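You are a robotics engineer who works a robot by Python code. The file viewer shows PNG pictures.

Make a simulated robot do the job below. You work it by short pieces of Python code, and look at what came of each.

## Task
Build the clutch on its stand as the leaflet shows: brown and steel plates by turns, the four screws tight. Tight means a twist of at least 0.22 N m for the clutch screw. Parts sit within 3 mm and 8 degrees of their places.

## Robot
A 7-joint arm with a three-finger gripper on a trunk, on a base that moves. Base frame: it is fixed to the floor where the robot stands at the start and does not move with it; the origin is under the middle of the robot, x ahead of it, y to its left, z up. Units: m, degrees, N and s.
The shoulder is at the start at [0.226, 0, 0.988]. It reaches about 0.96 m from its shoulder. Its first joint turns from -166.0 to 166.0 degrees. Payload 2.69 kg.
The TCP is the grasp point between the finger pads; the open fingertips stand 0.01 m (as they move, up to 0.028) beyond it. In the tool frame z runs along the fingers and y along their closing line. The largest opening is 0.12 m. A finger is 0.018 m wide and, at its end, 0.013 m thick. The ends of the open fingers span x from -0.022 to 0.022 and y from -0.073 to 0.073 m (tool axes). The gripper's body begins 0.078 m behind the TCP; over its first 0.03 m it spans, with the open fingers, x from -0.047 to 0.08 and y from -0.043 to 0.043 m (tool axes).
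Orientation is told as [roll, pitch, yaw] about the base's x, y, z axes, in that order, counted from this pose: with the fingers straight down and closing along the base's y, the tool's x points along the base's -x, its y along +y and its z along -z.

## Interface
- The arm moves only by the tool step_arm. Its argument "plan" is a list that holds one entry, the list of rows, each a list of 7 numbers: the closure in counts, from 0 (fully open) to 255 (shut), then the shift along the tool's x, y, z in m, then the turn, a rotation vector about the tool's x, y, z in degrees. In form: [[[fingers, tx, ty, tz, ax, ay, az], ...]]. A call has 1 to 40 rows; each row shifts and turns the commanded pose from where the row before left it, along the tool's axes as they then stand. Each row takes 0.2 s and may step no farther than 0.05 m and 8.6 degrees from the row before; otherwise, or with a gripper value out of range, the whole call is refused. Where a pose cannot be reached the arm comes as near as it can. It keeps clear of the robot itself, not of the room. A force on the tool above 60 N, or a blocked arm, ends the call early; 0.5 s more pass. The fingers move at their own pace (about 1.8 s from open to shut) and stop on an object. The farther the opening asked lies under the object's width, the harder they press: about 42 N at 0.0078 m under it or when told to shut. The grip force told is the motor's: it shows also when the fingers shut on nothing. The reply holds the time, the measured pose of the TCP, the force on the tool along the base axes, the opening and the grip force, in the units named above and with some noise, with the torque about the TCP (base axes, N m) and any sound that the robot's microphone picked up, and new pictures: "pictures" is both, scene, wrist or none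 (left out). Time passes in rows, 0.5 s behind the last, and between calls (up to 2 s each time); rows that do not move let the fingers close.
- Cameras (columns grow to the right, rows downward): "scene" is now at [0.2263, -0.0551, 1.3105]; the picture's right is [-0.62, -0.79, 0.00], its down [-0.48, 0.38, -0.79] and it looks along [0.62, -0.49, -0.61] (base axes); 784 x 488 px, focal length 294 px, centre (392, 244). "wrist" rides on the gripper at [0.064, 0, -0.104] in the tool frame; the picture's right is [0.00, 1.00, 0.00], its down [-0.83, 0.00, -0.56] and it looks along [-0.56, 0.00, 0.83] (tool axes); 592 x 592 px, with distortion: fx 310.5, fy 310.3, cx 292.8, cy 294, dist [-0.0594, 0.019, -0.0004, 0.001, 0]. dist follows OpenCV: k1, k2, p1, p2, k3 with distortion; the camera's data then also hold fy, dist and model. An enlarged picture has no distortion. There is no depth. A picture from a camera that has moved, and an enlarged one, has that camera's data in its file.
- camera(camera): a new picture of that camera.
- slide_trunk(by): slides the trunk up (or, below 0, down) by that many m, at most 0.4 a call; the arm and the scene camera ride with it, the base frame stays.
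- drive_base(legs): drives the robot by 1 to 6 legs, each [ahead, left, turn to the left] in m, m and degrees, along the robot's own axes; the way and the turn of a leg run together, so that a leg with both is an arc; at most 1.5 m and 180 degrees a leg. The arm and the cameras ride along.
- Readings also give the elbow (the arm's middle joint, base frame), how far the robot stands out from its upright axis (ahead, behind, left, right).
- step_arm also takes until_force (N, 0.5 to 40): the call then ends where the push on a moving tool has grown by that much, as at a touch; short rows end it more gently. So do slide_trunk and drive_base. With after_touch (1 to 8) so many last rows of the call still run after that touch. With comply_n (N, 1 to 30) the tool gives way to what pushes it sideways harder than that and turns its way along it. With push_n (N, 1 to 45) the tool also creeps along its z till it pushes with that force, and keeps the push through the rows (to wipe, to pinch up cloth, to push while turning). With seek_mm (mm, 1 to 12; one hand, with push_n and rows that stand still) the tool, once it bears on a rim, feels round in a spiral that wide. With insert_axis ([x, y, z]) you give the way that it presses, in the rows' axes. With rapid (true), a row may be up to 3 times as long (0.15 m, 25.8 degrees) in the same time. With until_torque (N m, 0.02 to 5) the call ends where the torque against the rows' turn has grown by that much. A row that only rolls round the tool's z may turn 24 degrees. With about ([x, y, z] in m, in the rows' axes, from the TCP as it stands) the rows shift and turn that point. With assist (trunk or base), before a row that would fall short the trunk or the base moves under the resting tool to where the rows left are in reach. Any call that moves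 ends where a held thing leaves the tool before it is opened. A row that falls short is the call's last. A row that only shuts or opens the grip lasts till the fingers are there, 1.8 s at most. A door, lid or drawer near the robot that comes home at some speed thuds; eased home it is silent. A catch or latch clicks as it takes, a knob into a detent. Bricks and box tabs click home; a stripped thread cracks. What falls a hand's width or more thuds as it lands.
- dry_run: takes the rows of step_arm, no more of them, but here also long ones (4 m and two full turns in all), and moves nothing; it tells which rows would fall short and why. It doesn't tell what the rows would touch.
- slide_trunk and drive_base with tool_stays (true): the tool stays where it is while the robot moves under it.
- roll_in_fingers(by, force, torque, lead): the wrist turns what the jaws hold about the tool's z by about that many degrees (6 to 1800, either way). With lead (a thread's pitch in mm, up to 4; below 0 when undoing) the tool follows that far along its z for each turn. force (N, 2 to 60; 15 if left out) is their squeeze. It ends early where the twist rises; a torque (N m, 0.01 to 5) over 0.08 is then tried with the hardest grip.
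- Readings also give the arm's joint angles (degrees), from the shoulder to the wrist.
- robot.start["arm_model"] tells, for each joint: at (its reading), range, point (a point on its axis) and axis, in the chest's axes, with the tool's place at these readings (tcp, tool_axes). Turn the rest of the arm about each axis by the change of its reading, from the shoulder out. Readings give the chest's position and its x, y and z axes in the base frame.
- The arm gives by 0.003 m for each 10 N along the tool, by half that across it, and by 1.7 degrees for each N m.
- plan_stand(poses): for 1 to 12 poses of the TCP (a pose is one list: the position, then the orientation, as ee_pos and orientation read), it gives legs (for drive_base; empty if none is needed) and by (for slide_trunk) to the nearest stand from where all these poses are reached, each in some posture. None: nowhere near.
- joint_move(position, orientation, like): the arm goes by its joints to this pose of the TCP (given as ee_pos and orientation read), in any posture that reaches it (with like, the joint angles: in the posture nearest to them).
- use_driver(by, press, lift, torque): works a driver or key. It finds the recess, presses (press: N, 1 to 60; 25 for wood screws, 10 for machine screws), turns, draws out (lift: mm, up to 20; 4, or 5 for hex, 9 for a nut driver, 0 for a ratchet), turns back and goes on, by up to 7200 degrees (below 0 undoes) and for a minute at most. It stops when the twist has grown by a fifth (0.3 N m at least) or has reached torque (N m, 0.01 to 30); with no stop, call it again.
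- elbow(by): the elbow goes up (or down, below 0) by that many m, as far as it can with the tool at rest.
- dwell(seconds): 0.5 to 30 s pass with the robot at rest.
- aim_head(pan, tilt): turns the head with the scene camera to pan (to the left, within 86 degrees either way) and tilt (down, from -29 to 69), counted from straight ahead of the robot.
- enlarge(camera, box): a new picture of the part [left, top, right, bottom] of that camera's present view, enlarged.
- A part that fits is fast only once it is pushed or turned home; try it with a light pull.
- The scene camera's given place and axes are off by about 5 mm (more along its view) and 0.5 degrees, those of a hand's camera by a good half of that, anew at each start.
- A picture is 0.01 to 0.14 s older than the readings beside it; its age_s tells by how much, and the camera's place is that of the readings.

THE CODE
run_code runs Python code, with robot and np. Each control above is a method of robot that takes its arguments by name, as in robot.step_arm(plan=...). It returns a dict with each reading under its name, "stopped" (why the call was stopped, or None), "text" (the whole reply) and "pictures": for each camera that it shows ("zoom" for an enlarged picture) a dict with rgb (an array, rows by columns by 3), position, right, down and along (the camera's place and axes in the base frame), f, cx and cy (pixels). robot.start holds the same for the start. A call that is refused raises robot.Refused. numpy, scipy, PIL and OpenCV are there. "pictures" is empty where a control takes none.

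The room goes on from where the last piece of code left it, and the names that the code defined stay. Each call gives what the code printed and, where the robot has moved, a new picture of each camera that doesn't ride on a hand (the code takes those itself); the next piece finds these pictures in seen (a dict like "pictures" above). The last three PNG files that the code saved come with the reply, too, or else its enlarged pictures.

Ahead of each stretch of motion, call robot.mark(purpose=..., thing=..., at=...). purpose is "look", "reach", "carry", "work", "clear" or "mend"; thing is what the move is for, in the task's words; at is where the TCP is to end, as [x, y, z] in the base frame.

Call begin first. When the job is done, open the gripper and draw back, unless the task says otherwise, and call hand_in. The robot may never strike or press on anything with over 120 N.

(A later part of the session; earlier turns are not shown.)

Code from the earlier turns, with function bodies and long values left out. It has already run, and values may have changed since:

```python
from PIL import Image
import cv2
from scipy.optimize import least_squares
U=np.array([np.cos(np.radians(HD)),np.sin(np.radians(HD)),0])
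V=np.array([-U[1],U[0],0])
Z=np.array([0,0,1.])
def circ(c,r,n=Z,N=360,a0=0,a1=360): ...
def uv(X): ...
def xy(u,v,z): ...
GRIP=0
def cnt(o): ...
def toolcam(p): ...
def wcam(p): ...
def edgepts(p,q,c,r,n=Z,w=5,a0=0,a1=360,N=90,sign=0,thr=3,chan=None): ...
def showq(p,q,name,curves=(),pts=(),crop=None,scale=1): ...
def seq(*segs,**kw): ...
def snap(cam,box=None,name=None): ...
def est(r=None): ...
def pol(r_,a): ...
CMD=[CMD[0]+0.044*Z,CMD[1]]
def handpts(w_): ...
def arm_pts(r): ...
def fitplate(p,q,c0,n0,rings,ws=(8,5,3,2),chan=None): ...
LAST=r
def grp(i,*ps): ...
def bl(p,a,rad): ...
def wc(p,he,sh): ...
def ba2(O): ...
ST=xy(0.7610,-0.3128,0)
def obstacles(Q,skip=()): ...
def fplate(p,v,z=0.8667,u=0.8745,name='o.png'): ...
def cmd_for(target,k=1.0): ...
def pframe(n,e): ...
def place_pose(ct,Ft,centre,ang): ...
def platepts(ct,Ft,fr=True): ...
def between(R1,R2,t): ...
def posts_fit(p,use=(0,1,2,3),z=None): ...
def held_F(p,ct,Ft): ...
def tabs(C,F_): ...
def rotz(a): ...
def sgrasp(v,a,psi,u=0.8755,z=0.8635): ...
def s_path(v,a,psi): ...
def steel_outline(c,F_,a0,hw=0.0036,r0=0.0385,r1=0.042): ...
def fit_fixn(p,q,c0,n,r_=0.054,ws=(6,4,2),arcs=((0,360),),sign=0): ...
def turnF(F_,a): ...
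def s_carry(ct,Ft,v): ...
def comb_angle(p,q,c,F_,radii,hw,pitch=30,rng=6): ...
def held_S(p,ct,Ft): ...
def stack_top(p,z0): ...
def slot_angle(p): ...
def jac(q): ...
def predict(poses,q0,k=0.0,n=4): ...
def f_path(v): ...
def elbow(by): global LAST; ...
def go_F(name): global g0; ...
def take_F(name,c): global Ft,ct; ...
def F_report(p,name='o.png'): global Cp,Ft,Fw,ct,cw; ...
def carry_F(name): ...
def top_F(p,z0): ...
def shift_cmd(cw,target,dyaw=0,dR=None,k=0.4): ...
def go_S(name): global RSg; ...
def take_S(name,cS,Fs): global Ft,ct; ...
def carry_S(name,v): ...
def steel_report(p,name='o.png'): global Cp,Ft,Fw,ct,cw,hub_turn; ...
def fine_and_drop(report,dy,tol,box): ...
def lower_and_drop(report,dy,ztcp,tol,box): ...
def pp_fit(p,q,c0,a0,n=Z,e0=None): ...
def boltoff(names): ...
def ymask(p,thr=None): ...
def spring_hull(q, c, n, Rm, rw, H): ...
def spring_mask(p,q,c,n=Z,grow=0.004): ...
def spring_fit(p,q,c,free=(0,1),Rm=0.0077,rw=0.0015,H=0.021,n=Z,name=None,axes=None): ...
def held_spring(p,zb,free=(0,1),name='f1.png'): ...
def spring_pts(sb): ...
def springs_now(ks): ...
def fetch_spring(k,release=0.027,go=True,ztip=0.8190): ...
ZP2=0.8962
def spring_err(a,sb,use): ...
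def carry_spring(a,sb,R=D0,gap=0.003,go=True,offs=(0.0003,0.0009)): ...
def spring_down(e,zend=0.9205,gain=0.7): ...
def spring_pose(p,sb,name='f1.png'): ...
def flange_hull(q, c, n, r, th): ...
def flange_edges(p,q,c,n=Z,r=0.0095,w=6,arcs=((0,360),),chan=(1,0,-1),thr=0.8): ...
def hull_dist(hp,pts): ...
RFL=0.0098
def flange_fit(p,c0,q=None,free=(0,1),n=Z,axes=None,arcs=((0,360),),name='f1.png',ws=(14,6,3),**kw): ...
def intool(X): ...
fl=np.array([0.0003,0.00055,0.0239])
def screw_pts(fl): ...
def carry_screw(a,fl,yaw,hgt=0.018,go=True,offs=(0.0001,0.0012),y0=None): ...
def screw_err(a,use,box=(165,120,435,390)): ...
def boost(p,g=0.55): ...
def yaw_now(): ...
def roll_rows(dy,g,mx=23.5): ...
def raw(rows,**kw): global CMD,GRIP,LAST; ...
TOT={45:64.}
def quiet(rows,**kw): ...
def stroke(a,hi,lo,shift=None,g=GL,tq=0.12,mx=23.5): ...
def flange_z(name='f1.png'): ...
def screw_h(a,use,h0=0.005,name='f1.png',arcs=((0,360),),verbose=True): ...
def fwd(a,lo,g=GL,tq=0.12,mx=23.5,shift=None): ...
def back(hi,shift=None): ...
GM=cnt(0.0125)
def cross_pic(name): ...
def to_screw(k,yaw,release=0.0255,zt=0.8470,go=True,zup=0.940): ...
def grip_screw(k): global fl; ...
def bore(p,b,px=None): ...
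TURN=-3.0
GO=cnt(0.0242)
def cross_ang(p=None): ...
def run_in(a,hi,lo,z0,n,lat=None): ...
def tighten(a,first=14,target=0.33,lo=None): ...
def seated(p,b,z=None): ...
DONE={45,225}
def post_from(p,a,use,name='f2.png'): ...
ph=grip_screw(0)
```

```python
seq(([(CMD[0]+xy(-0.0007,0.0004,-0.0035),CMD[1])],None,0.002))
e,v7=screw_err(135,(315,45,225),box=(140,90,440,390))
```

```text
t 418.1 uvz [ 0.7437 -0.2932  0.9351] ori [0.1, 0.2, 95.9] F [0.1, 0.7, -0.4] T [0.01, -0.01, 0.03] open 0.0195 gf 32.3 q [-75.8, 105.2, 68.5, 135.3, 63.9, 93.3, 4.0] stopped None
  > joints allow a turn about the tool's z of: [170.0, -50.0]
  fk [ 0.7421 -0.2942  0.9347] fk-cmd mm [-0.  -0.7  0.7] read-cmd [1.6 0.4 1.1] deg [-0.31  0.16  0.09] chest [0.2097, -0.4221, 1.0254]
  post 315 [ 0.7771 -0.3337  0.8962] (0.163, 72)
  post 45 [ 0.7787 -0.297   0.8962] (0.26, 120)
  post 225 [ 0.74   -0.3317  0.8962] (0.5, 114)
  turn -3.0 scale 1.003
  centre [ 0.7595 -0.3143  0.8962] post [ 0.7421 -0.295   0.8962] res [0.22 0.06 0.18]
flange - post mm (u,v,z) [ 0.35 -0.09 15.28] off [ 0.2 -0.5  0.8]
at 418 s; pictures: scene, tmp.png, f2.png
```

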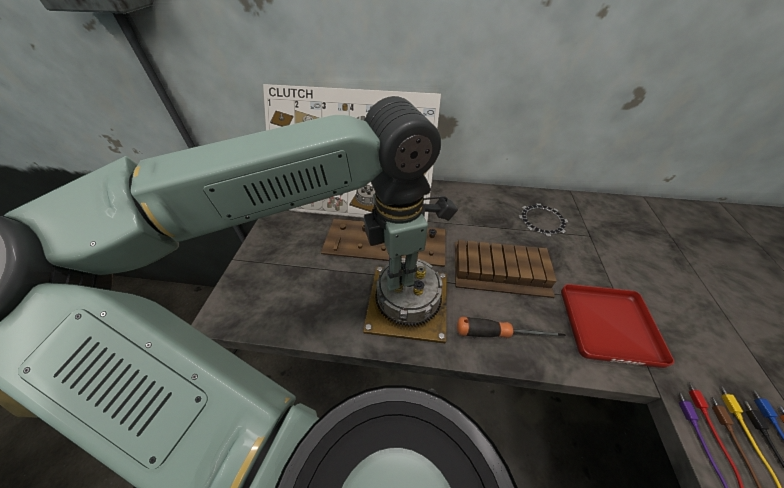

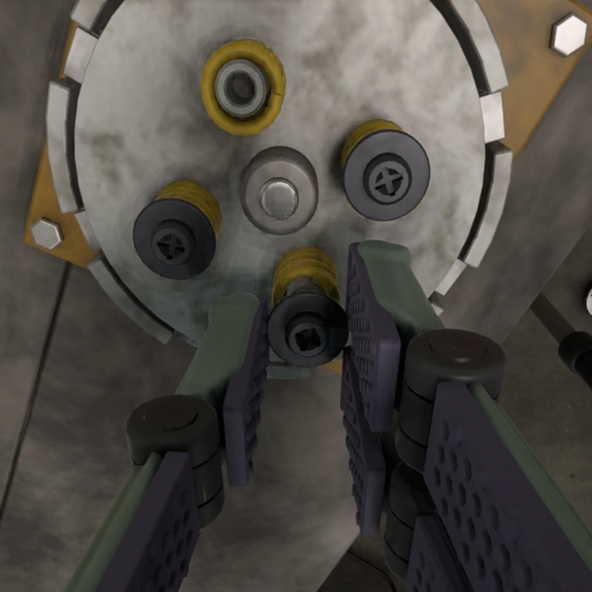

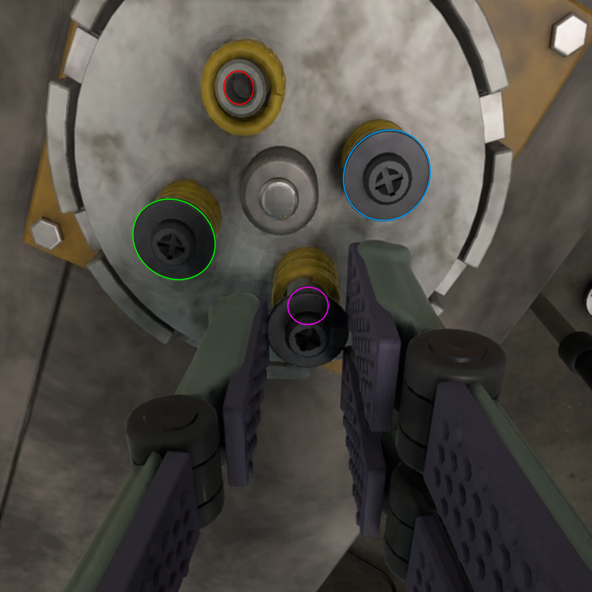

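```python
c=CMD[0]+xy(-0.0002,-0.0002,0)
seq(([(c-0.0115*Z,CMD[1])],None,0.0025),until_force=3)
e,v7=screw_err(135,(315,45,225),box=(140,90,440,390))
```

```text
t 419.9 uvz [ 0.7423 -0.2935  0.9248] ori [0.2, 0.3, 95.9] F [-0.3, -0.5, 0.0] T [0.0, 0.05, -0.06] open 0.0195 gf 31.4 q [-75.8, 104.7, 69.8, 136.0, 65.2, 92.6, 3.8] stopped stopped in row 6: the force on the tool changed by as much as was asked; the commanded pose now lies on the row's line, as far along as the tool got
  > joints allow a turn about the tool's z of: [170.0, -50.0]
  > stopped in row 6: the force on the tool changed by as much as was asked; the commanded pose now lies on the row's line, as far along as the tool got
  fk [ 0.742  -0.294   0.9257] fk-cmd mm [ 0.  -0.3  0. ] read-cmd [ 0.4  0.1 -0.9] deg [-0.26  0.11  0.07] chest [0.2096, -0.4221, 1.0254]
  post 315 [ 0.777  -0.3336  0.8962] (0.14, 70)
  post 45 [ 0.7786 -0.2967  0.8962] (0.23, 120)
  post 225 [ 0.74   -0.3315  0.8962] (0.48, 114)
  turn -2.93 scale 1.0028
  centre [ 0.7594 -0.3142  0.8962] post [ 0.742  -0.2949  0.8962] res [0.22 0.11 0.12]
flange - post mm (u,v,z) [ 0.12 -0.13  6.06] off [ 0.1 -0.2 -0.1]
at 420 s; pictures: scene, tmp.png, f2.png
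```

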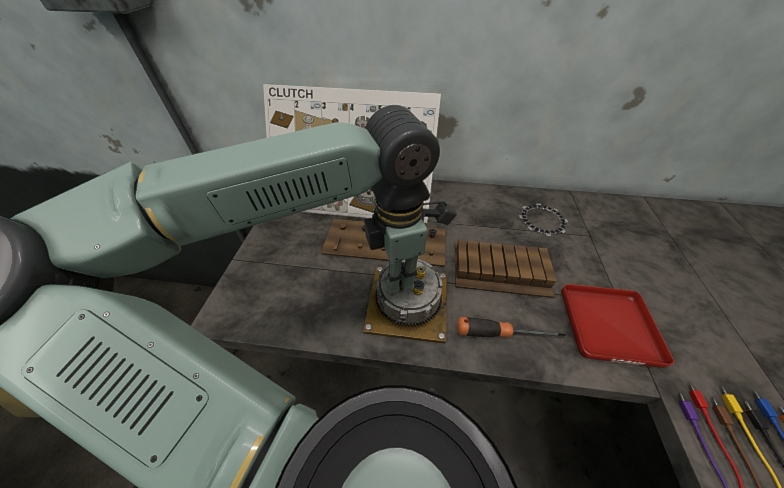

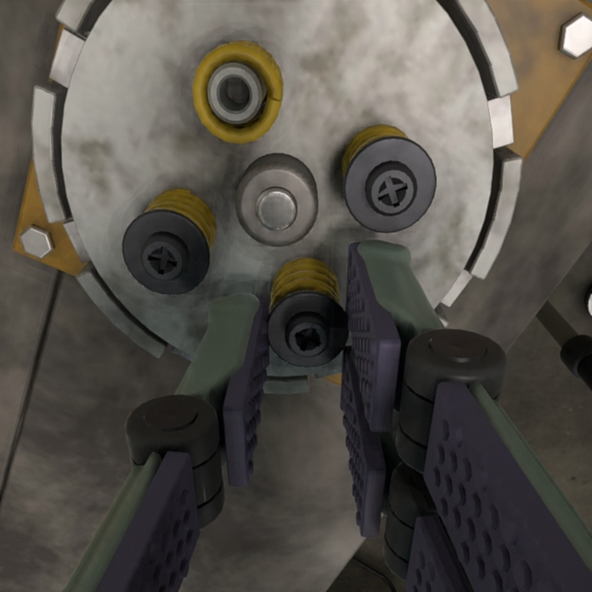

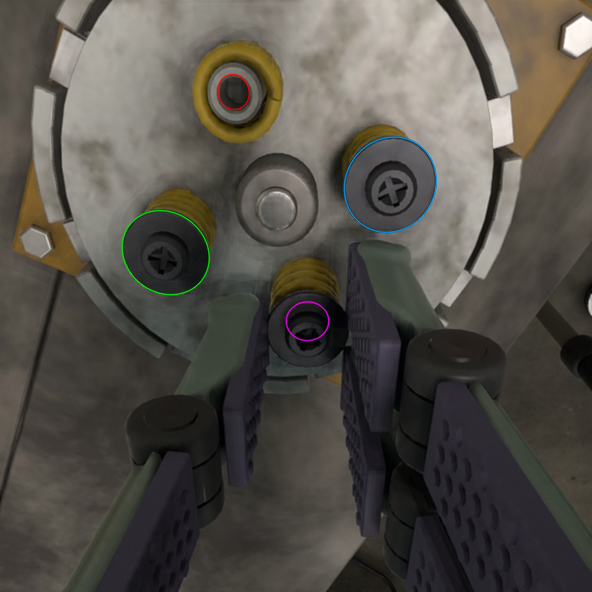

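```python
robot.mark(purpose='work',thing='screw',at=CMD[0].tolist())
TOT[135]=0;z0=CMD[0][2]-0.0005
def flange_tool(zf):
    p=snap('wrist',box=[220,200,370,350],name='tmp.png');q=toolcam(p);zz=dict(p);zz['rgb']=(255*(p['rgb']/255.)**0.5);n=np.array([0,0,-1.])
    T,R=est();c0=np.array([0,0.0005,T[2]-zf]);x=np.zeros(2);axes=np.eye(3)[:2]
    for w_ in (18,8,3):
        pts=edgepts(zz,q,c0+x@axes-0.0005*n,RFL+0.0001,n,w_,0,360,N=120,sign=1,thr=1.5,chan=(.5,.5,0))
        s=least_squares(lambda y:hull_dist(flange_hull(q,c0+y@axes,n,RFL,0.001),pts),x,x_scale=.001,loss='cauchy',f_scale=.4);x=s.x
    c=c0+x@axes;im=zz['rgb'].astype(np.uint8).copy();cv2.polylines(im,[np.round(cv2.convexHull(flange_hull(q,c,n,RFL,0.001).astype(np.float32))*16).astype(np.int32)],True,(255,0,0),1,cv2.LINE_AA,4);Image.fromarray(im).save('f1.png')
    print('   flange in tool',np.round(c*1000,1),'screw - CMD (u,v)',np.round(uv(T+R@c-CMD[0])[:2]*1000,1));return c
def zfl(a): return ZP2+0.0012+max(0,1450-TOT[a])*0.0045/1450
r=fwd(135,-28,g=GM,shift=-0.0007*Z);flange_tool(zfl(135))
back(112,shift=xy(0.0004,-0.0009,0));flange_tool(zfl(135))
r=fwd(135,-28);flange_tool(zfl(135))
```

```text
t 422.2 yaw -28 F [1.4, -4.5, 2.1] Tz 0.0 open 0.0195 gf 31.9 off [ 2.  -1.   0.4] z 0.9255 q2 99.1 q7 143.6 [] []
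   flange in tool [ 0.7  0.4 24.1] screw - CMD (u,v) [ 1.8 -0.4]
t 424.9 yaw 112 F [-0.3, -0.2, 0.6] Tz -0.01 open 0.0242 gf 0.0 off [ 2.1  0.5 -0.2] z 0.9246 q2 109.7 q7 8.5 [] []
   flange in tool [ 0.4  1.1 23.2] screw - CMD (u,v) [ 1.1 -0.2]
t 427.0 yaw -28 F [-0.7, -3.4, 0.1] Tz -0.02 open 0.0192 gf 11.2 off [ 1.4 -0.5 -1. ] z 0.9239 q2 96.6 q7 143.3 [] []
   flange in tool [ 0.2  0.5 22.9] screw - CMD (u,v) [ 1.4 -0. ]
at 427 s; pictures: scene, tmp.png, f1.png
```

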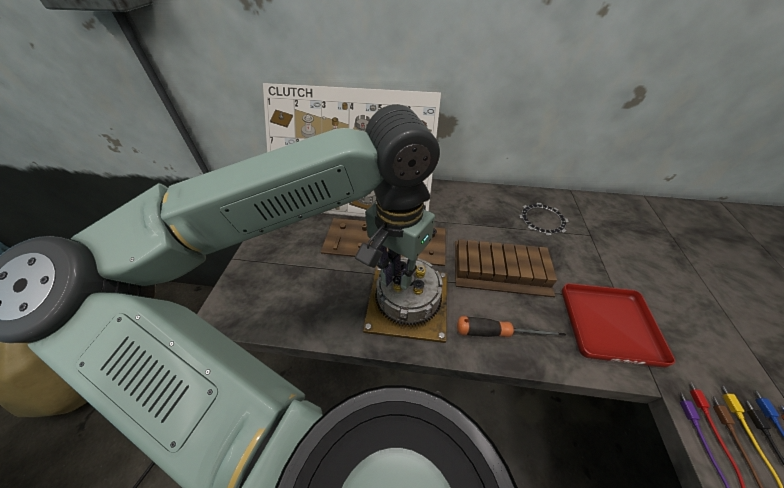

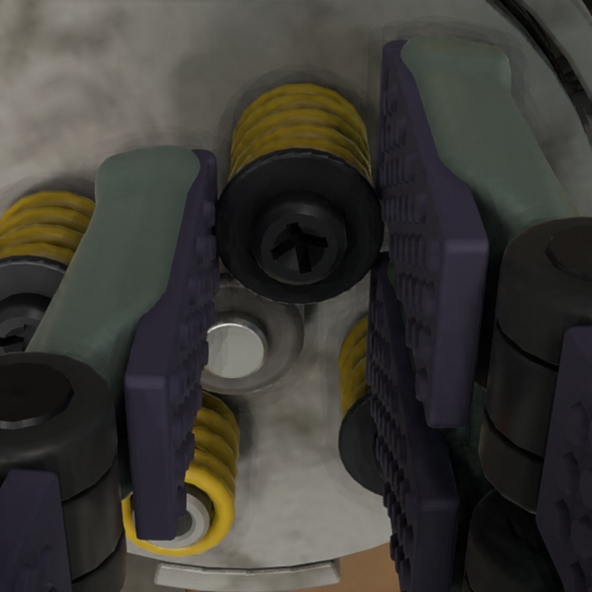

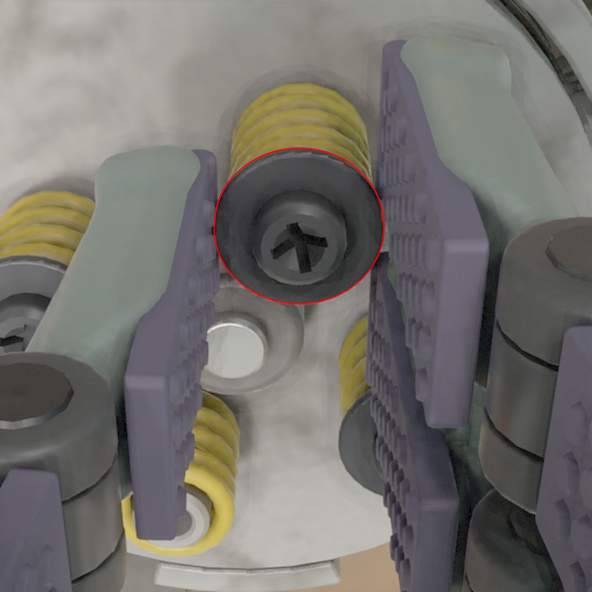

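```python
def run_in(a,hi,lo,n,lat=None,upto=1410):
    global GO
    r=None
    for i in range(n):
        rem=upto-TOT[a]
        if rem<20: break
        zf=ZP2+0.0012+max(0,1450-TOT[a]-70)*0.0045/1450
        GO=cnt(0.0242 if zf>ZP2+0.0038 else 0.0236)
        dz=zf+0.0245-CMD[0][2];sh=dz*Z if dz<-0.0006 else None
        if i==0 and lat is not None: sh=lat+min(dz,0)*Z
        back(hi,shift=sh);r=fwd(a,max(lo,hi-rem))
        if r['stopped']: break
    print('total',round(TOT[a]));return r
r=run_in(135,112,-28,4,lat=xy(-0.0004,0,0));flange_tool(zfl(135))
```

```text
t 429.3 yaw 112 F [-0.1, -0.2, 0.4] Tz 0.0 open 0.0244 gf 0.1 off [ 0.6  0.5 -0.5] z 0.9244 q2 107.0 q7 7.3 [] []
t 431.4 yaw -28 F [0.0, -2.9, 0.5] Tz 0.02 open 0.019 gf 12.1 off [ 2.   0.3 -0.3] z 0.9248 q2 98.3 q7 144.0 [] []
t 433.5 yaw 112 F [-0.2, 0.1, -0.6] Tz 0.01 open 0.0245 gf 0.0 off [ 0.   0.6 -0.1] z 0.9248 q2 109.2 q7 7.9 [] []
t 435.6 yaw -28 F [-1.3, -3.0, 1.1] Tz 0.02 open 0.0193 gf 12.1 off [1.1 0.4 0.7] z 0.9255 q2 98.6 q7 144.1 [] []
t 437.7 yaw 112 F [0.1, 0.2, -0.3] Tz 0.02 open 0.0234 gf 0.0 off [ 1.2  0.1 -0.5] z 0.9244 q2 110.1 q7 8.5 [] []
t 439.8 yaw -28 F [-0.1, -3.0, 0.3] Tz 0.06 open 0.0192 gf 11.7 off [1.4 0.6 0. ] z 0.9249 q2 96.3 q7 143.6 [] []
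t 442.4 yaw 112 F [-0.3, -0.2, 0.3] Tz 0.01 open 0.0231 gf 0.1 off [ 0.3  0.6 -0.1] z 0.924 q2 109.9 q7 8.0 [] []
t 444.6 yaw -28 F [0.2, -3.1, 0.6] Tz -0.02 open 0.0189 gf 11.0 off [ 0.9  0.2 -0.6] z 0.9234 q2 97.1 q7 143.6 [] []
total 843
   flange in tool [-0.1  0.4 24.1] screw - CMD (u,v) [1.3 0.1]
at 445 s; pictures: scene, tmp.png, f1.png
```

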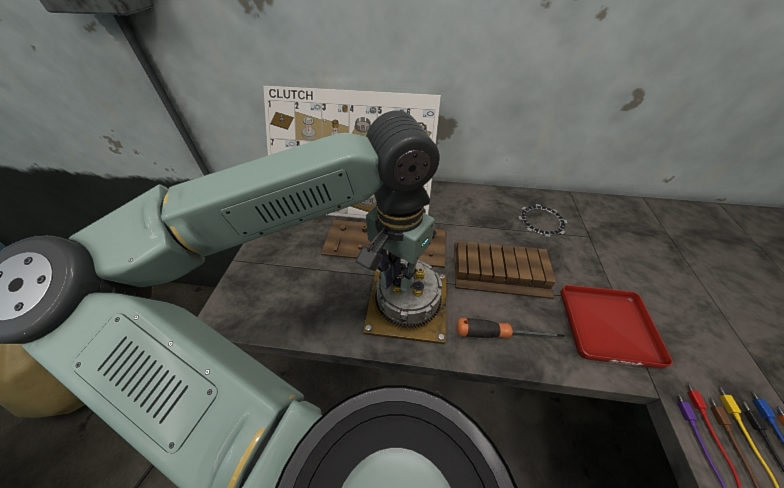

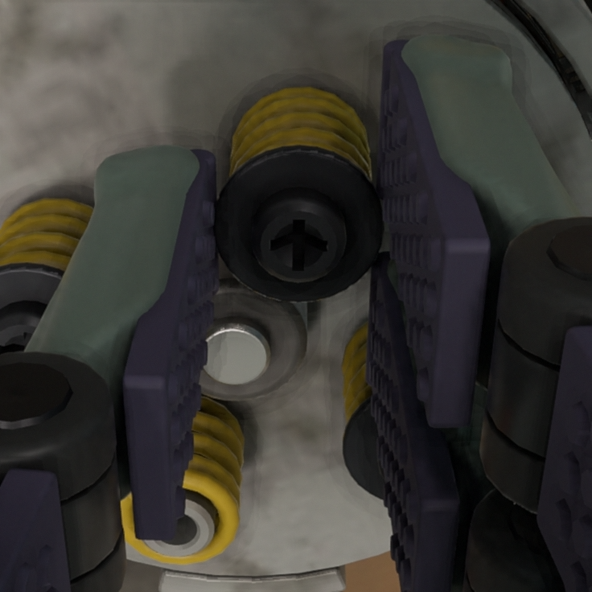

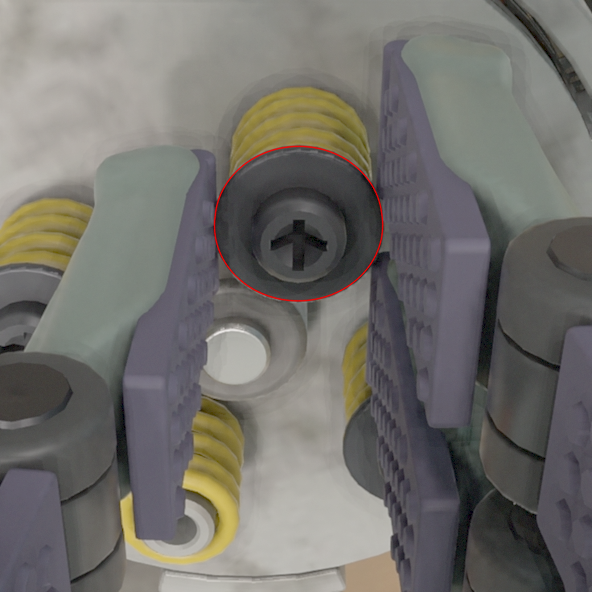

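```python
r=run_in(135,112,-28,4);flange_tool(zfl(135))
```

```text
t 446.8 yaw 112 F [-0.4, 0.6, 0.5] Tz 0.0 open 0.0234 gf 0.1 off [-0.   1.2  0.6] z 0.9245 q2 107.5 q7 7.4 [] []
t 448.9 yaw -28 F [1.8, -4.0, 0.4] Tz 0.07 open 0.0196 gf 14.0 off [ 0.8  0.1 -0.8] z 0.9232 q2 98.7 q7 143.9 [] []
t 450.9 yaw 112 F [-0.2, 0.0, -0.2] Tz 0.02 open 0.0237 gf 0.1 off [0.3 1.8 0.3] z 0.9234 q2 108.9 q7 8.2 [] []
t 453.0 yaw -28 F [1.8, -4.4, 0.0] Tz 0.03 open 0.0193 gf 15.2 off [ 1.4  0.7 -2.1] z 0.9213 q2 96.2 q7 143.2 [] []
t 455.5 yaw 112 F [-0.9, 0.1, 0.6] Tz -0.01 open 0.0241 gf 0.1 off [ 1.6 -1.2 -0.7] z 0.9225 q2 108.8 q7 7.7 [] []
t 457.9 yaw -28 F [0.5, -3.2, 0.3] Tz 0.03 open 0.0191 gf 11.2 off [ 1.  -0.3 -1.6] z 0.9217 q2 97.2 q7 143.3 [] []
t 460.2 yaw 112 F [-0.5, 0.1, 1.0] Tz -0.02 open 0.0232 gf 0.0 off [ 1.6  0.5 -1. ] z 0.9213 q2 106.5 q7 6.9 [] []
t 462.5 yaw -28 F [-2.1, -3.1, 0.2] Tz 0.02 open 0.0195 gf 11.9 off [0.2 0.9 0.8] z 0.9229 q2 98.4 q7 144.4 [] []
total 1403
   flange in tool [-1.3  0.6 25.4] screw - CMD (u,v) [1.8 0.4]
at 463 s; pictures: scene, tmp.png, f1.png
```

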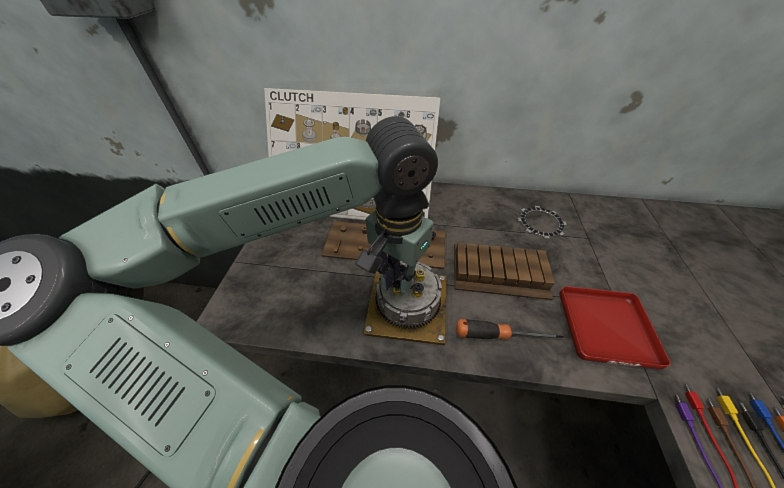

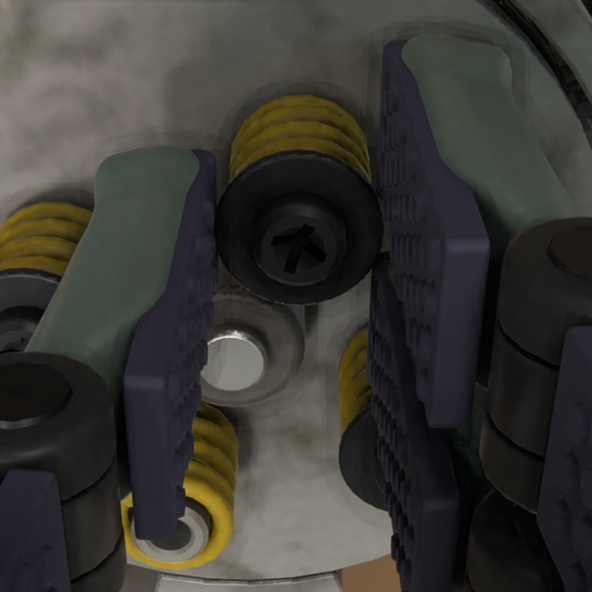

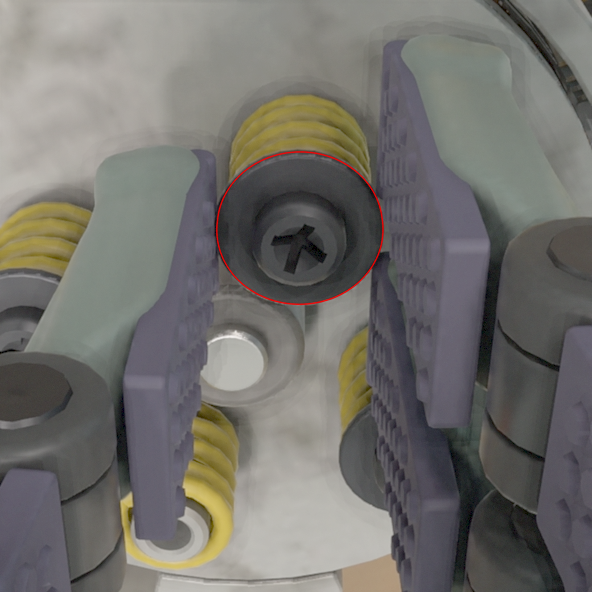

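```python
back(112,shift=-0.0008*Z)
r=quiet([[255,0,0,0,0,0,0]]+[[255,0,0,0,0,0,a_] for a_ in (10,10,8,6,4,3,2.5)])
t0_=r['wrist_torque'][2]
tq=tighten(135,first=float(np.clip((0.33-t0_)/0.012,2,16)),lo=-28)
```

```text
t 464.6 yaw 112 F [-0.1, 0.0, -0.5] Tz 0.0 open 0.0234 gf 0.2 off [ 0.4  1.  -2.3] z 0.9194 q2 108.1 q7 7.4 [] []
t 467.2 yaw 68 F [3.6, -1.0, -2.6] Tz 0.24 open 0.0188 gf 42.0 off [ 1.2  0.4 -2.2] z 0.9196 q2 100.8 q7 47.6 [] []
t 468.3 yaw 61 F [5.4, -1.7, 0.8] Tz 0.31 open 0.0188 gf 42.0 off [ 1.5 -0.1 -2.3] z 0.9195 q2 99.6 q7 54.5 [] []
  twist 0.32
turned 7.5
at 469 s; pictures: scene, tmp.png, c1.png, cmp.png
```

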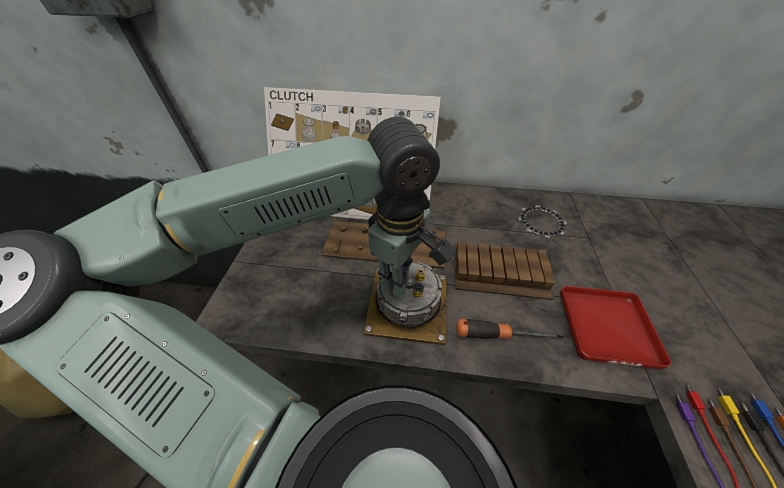

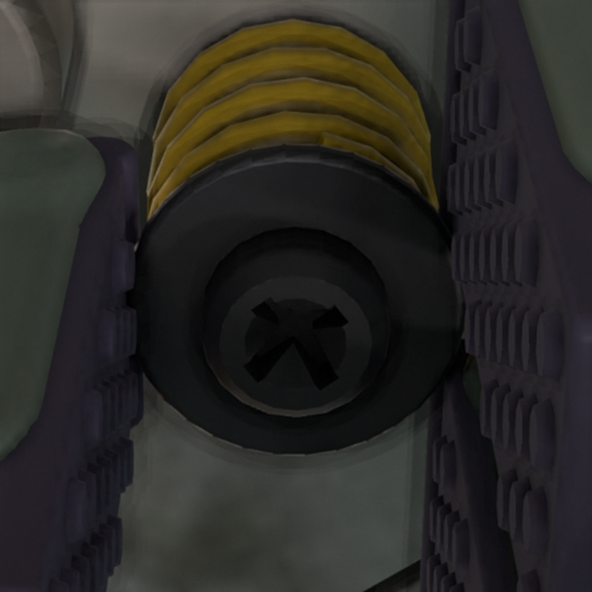

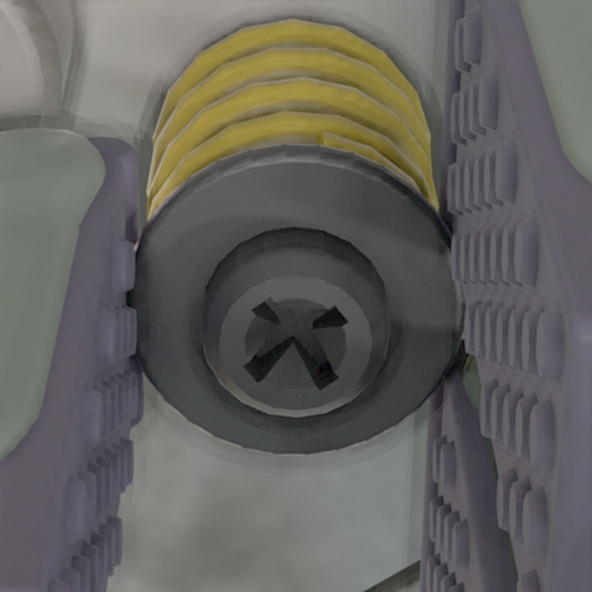

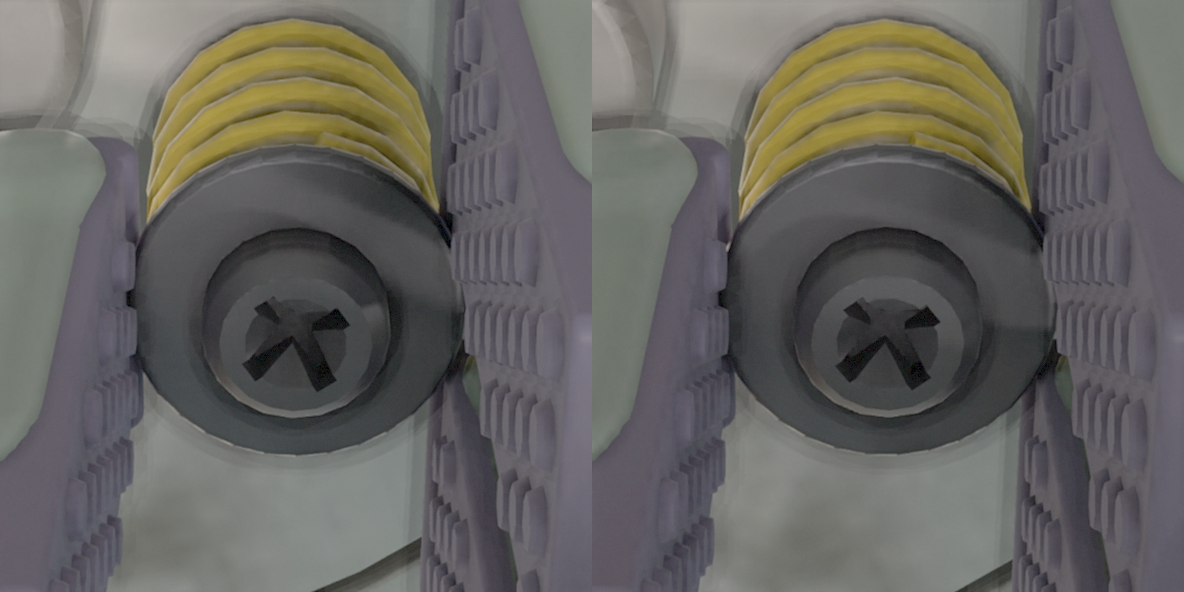

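```python
DONE.add(135)
Xs=to_screw(3,160,release=0.0230)
```

```text
21 rows; clearance mm [(20.0, 'table', 20), (22.2, 'basket', 0), (28.9, 'rackbase', 20), (36.7, 'block', 17)] every row is in reach
t 469.7 uvz [ 0.744  -0.2955  0.9215] ori [-0.3, -0.1, 42.2] F [-1.0, -0.7, 0.0] T [0.0, -0.02, 0.0] open 0.0223 gf 0.1 q [-74.0, 99.6, 70.0, 137.1, 69.1, 95.9, 54.9] stopped None
  > mean force: [0.81, 0.12, 0.13]
  > joints allow a turn about the tool's z of: [120.0, -90.0]
  fk [ 0.7436 -0.294   0.9191] fk-cmd mm [ 1.7  0.6 -2.4] read-cmd [ 2.  -0.9  0. ] deg [-0.22 -0.4   0.51] chest [0.2108, -0.42, 1.0322]
t 474.0 uvz [ 0.9504 -0.3544  0.8458] ori [-0.1, 0.0, 140.8] F [-0.5, 0.0, -0.9] T [0.01, 0.03, 0.0] open 0.0304 gf 0.0 q [-44.4, 106.2, 96.6, 100.4, 75.1, 80.7, -31.7] stopped None
  > joints allow a turn about the tool's z of: [200.0, -140.0]
  fk [ 0.9508 -0.354   0.8443] fk-cmd mm [ 1.2  1.4 -2.4] read-cmd [ 0.9  1.  -0.9] deg [-0.14 -0.09  0.16] chest [0.2108, -0.42, 1.0326]
[ 0.9506 -0.3553  0.8224] (114, 0.44) in tool [ 0.25  1.21 22.15]
[ 0.9512 -0.3555  0.8235] (117, 0.7) in tool [ 0.88  1.16 21.01]
at 474 s; pictures: scene, tmp.png, f1.png
```

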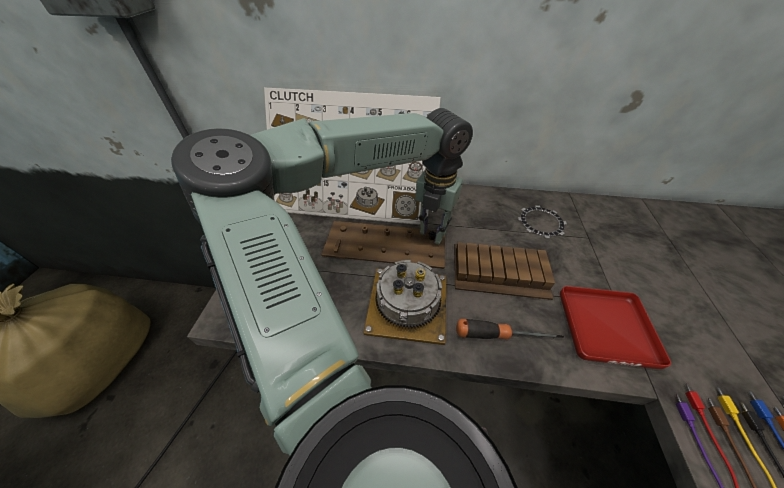

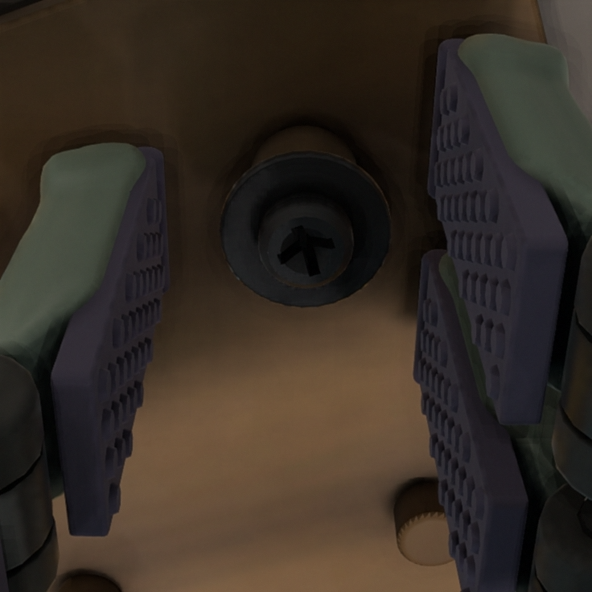

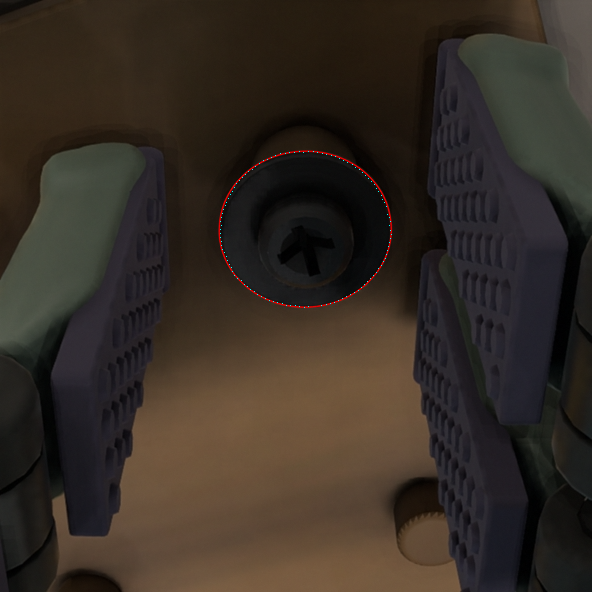

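```python
ph=grip_screw(3)
if LAST['opening']>0.018 and LAST['gripper_force']>15:
    t_=LAST['clock']
    tg=carry_screw(315,fl,278,hgt=0.0195,offs=(0.0012,0.0012),y0=yaw_now())
    if LAST['clock']>t_:
        e,v7=screw_err(315,(135,45,225),box=(140,90,440,390))
        v16=snap('wrist',box=[220,200,370,350],name='tmp.png')
        Image.fromarray(cv2.resize(np.concatenate([boost(ph)[100:340,170:430],boost(v16)[100:340,170:430]],1),None,fx=2,fy=2,interpolation=cv2.INTER_CUBIC)).save('cmp.png')
```

```text
t 475.4 uvz [ 0.9503 -0.3541  0.8458] ori [0.0, 0.0, 140.8] F [-0.8, -0.2, 0.5] T [-0.02, 0.02, 0.02] open 0.0191 gf 25.0 q [-44.4, 106.2, 96.6, 100.4, 75.1, 80.7, -31.7] stopped None
  > mean force: [-0.02, -0.01, 0.18]
  > joints allow a turn about the tool's z of: [200.0, -140.0]
  fk [ 0.9508 -0.354   0.8443] fk-cmd mm [ 1.2  1.4 -2.4] read-cmd [ 0.8  1.3 -0.9] deg [-0.14 -0.09  0.16] chest [0.2108, -0.42, 1.0326]
[ 0.63  0.52 21.93] [ 1.08  0.52 21.01]
27 rows; clearance mm [(3.0, 'posts', 26), (27.5, 'basket', 26), (37.4, 'rackbase', 0), (39.8, 'leaflet', 0)] every row is in reach
t 481.1 uvz [ 0.7798 -0.3348  0.9371] ori [0.0, -0.1, -101.3] F [-0.1, 0.3, -0.2] T [0.02, 0.04, -0.01] open 0.0191 gf 24.8 q [-67.0, 112.1, 74.8, 130.1, 63.5, 86.7, -161.0] stopped None
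  > joints allow a turn about the tool's z of: [340.0, -10.0]
  fk [ 0.7783 -0.3342  0.9352] fk-cmd mm [ 1.3  0.3 -2. ] read-cmd [ 2.8 -0.3 -0.1] deg [-0.07  0.06  0.01] chest [0.2108, -0.42, 1.0324]
  post 135 [ 0.7437 -0.2948  0.8962] (0.17, 120)
  post 45 [ 0.7801 -0.2968  0.8962] (0.2, 107)
  post 225 [ 0.7417 -0.3311  0.8962] (0.13, 119)
  turn -3.23 scale 0.9908
  centre [ 0.7609 -0.314   0.8962] post [ 0.7782 -0.3334  0.8962] res [0.16 0.25 0.25]
flange - post mm (u,v,z) [ 0.66 -0.03 17.79] off [ 1.5  0.2 -1.7]
at 481 s; pictures: scene, f2.png, tmp.png, cmp.png
```

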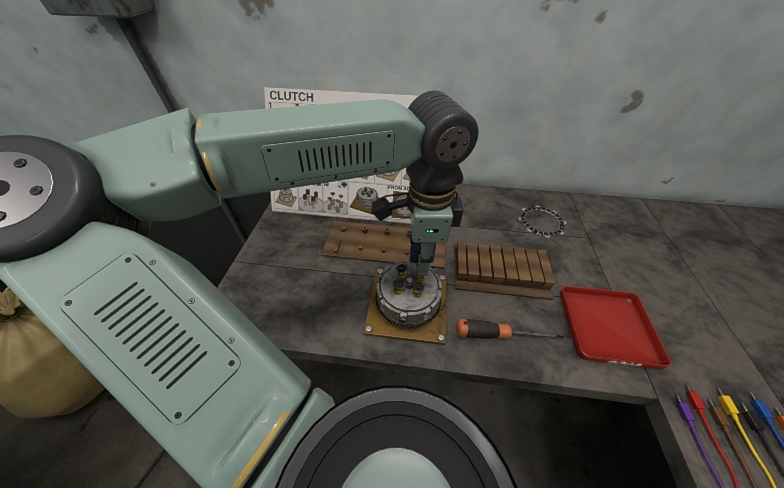

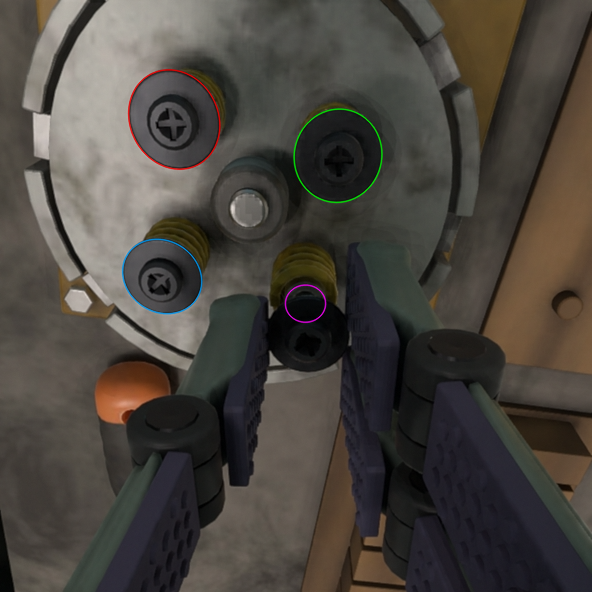

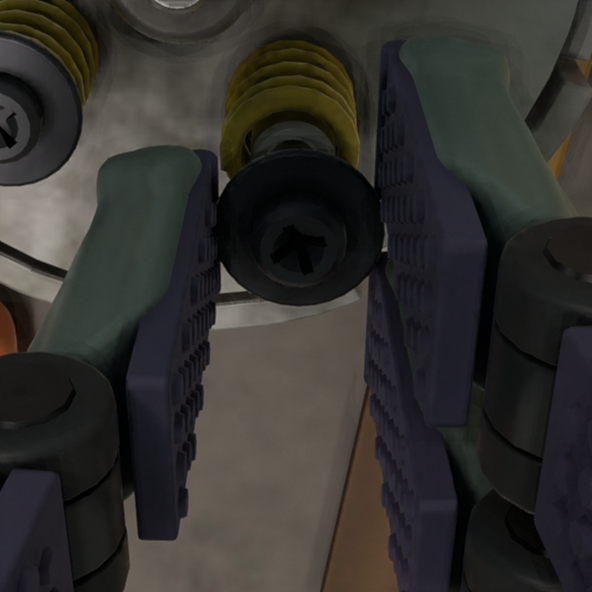

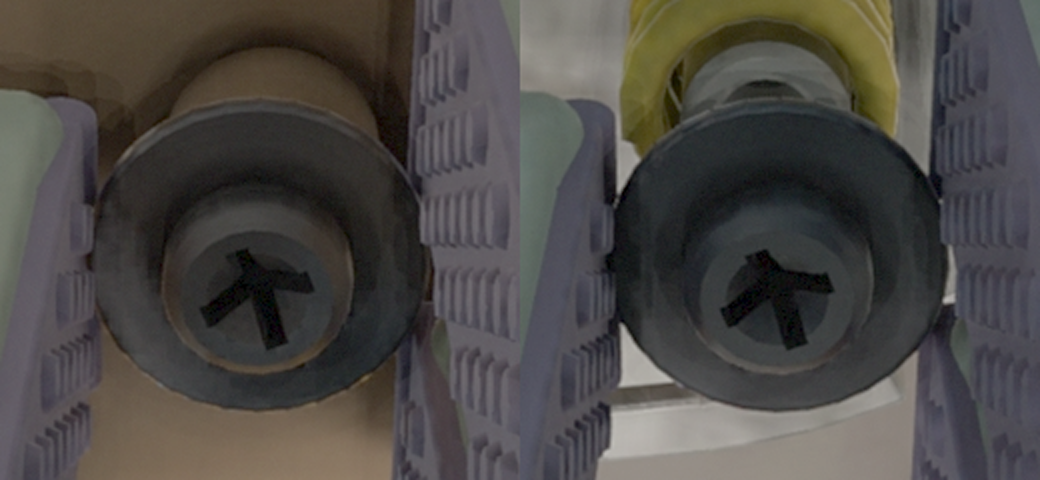

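```python
c=CMD[0]+xy(-0.0002,-0.0001,0)
seq(([(c-0.0155*Z,CMD[1])],None,0.0025),until_force=3)
e,v7=screw_err(315,(135,45,225),box=(140,90,440,390))
```

```text
t 483.1 uvz [ 0.7783 -0.3336  0.9242] ori [-0.1, -0.1, -101.3] F [0.3, 0.3, 0.1] T [0.04, 0.06, 0.0] open 0.0191 gf 24.9 q [-67.0, 111.6, 76.5, 131.0, 65.0, 85.5, -161.3] stopped stopped in row 7: the force on the tool changed by as much as was asked; the commanded pose now lies on the row's line, as far along as the tool got
  > joints allow a turn about the tool's z of: [340.0, -10.0]
  > stopped in row 7: the force on the tool changed by as much as was asked; the commanded pose now lies on the row's line, as far along as the tool got
  fk [ 0.7778 -0.3332  0.9229] fk-cmd mm [ 1.   1.3 -0. ] read-cmd [1.5 0.9 1.3] deg [-0.05  0.06  0.03] chest [0.2108, -0.42, 1.0324]
  post 135 [ 0.7435 -0.2946  0.8962] (0.18, 120)
  post 45 [ 0.7798 -0.2964  0.8962] (0.19, 109)
  post 225 [ 0.7419 -0.3309  0.8962] (0.2, 119)
  turn -2.68 scale 0.988
  centre [ 0.7609 -0.3137  0.8962] post [ 0.7784 -0.3329  0.8962] res [0.18 0.33 0.34]
flange - post mm (u,v,z) [-0.11  0.47  5.4 ] off [1.1 1.3 0.2]
at 483 s; pictures: scene, tmp.png, f2.png
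```

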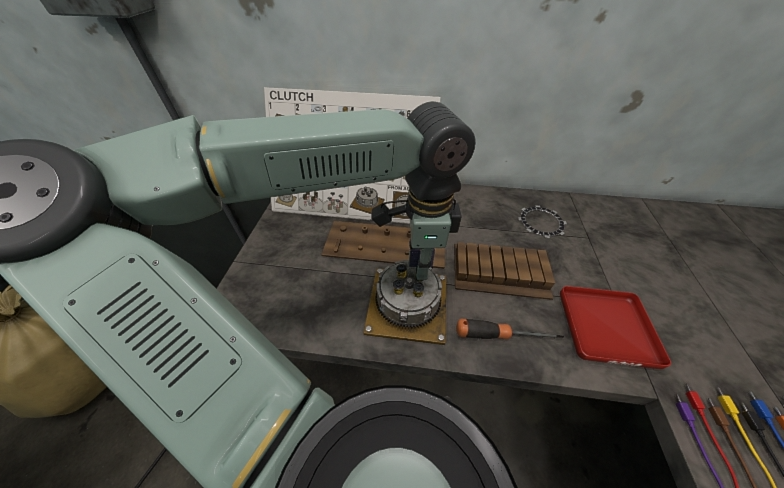

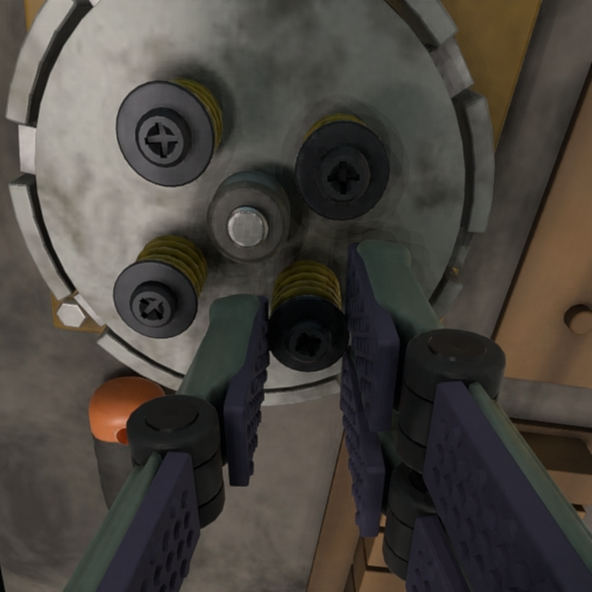

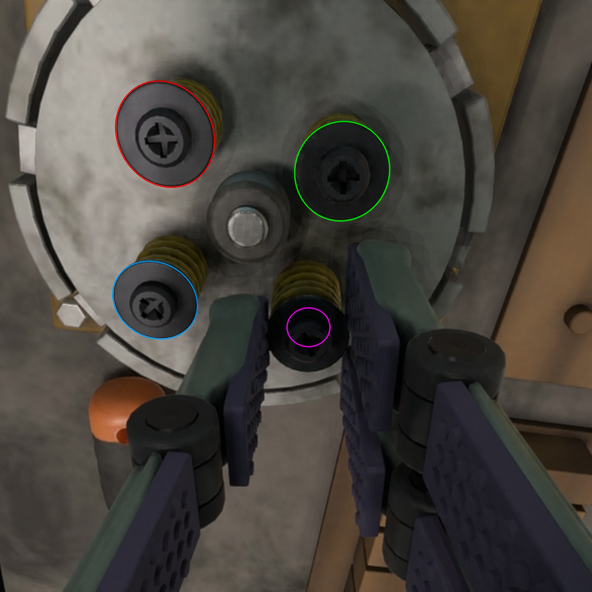

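```python
robot.mark(purpose='work',thing='screw',at=CMD[0].tolist())
TOT[315]=0;GO=cnt(0.0238)
r=fwd(315,152,g=GM,shift=-0.0007*Z);flange_tool(zfl(315)-0.0012)
back(282,shift=xy(0.0002,-0.0002,0.0014));flange_tool(zfl(315)-0.0012)
r=fwd(315,152);flange_tool(zfl(315)-0.0012);print(uv(CMD[0]))
```

```text
t 485.2 yaw 152 F [0.6, 4.4, 0.4] Tz 0.02 open 0.0191 gf 25.1 off [1.5 0.5 2.2] z 0.9243 q2 99.7 q7 -40.1 [] []
   flange in tool [-0.8  0.6 24. ] screw - CMD (u,v) [0.5 0.5]
t 487.3 yaw 282 F [0.2, 0.4, 0.4] Tz 0.01 open 0.0242 gf 0.1 off [2.3 1.5 1.4] z 0.9251 q2 113.6 q7 -165.0 [] []
   flange in tool [-0.  -0.7 24.8] screw - CMD (u,v) [1.7 1. ]
t 489.5 yaw 152 F [-1.0, 4.7, 0.2] Tz 0.04 open 0.0196 gf 15.4 off [0.3 1.9 2.2] z 0.9257 q2 100.3 q7 -39.9 [] []
   flange in tool [ 0.3  0.5 25.8] screw - CMD (u,v) [0.5 1.2]
[ 0.777  -0.3347  0.9236]
at 490 s; pictures: scene, tmp.png, f1.png
```

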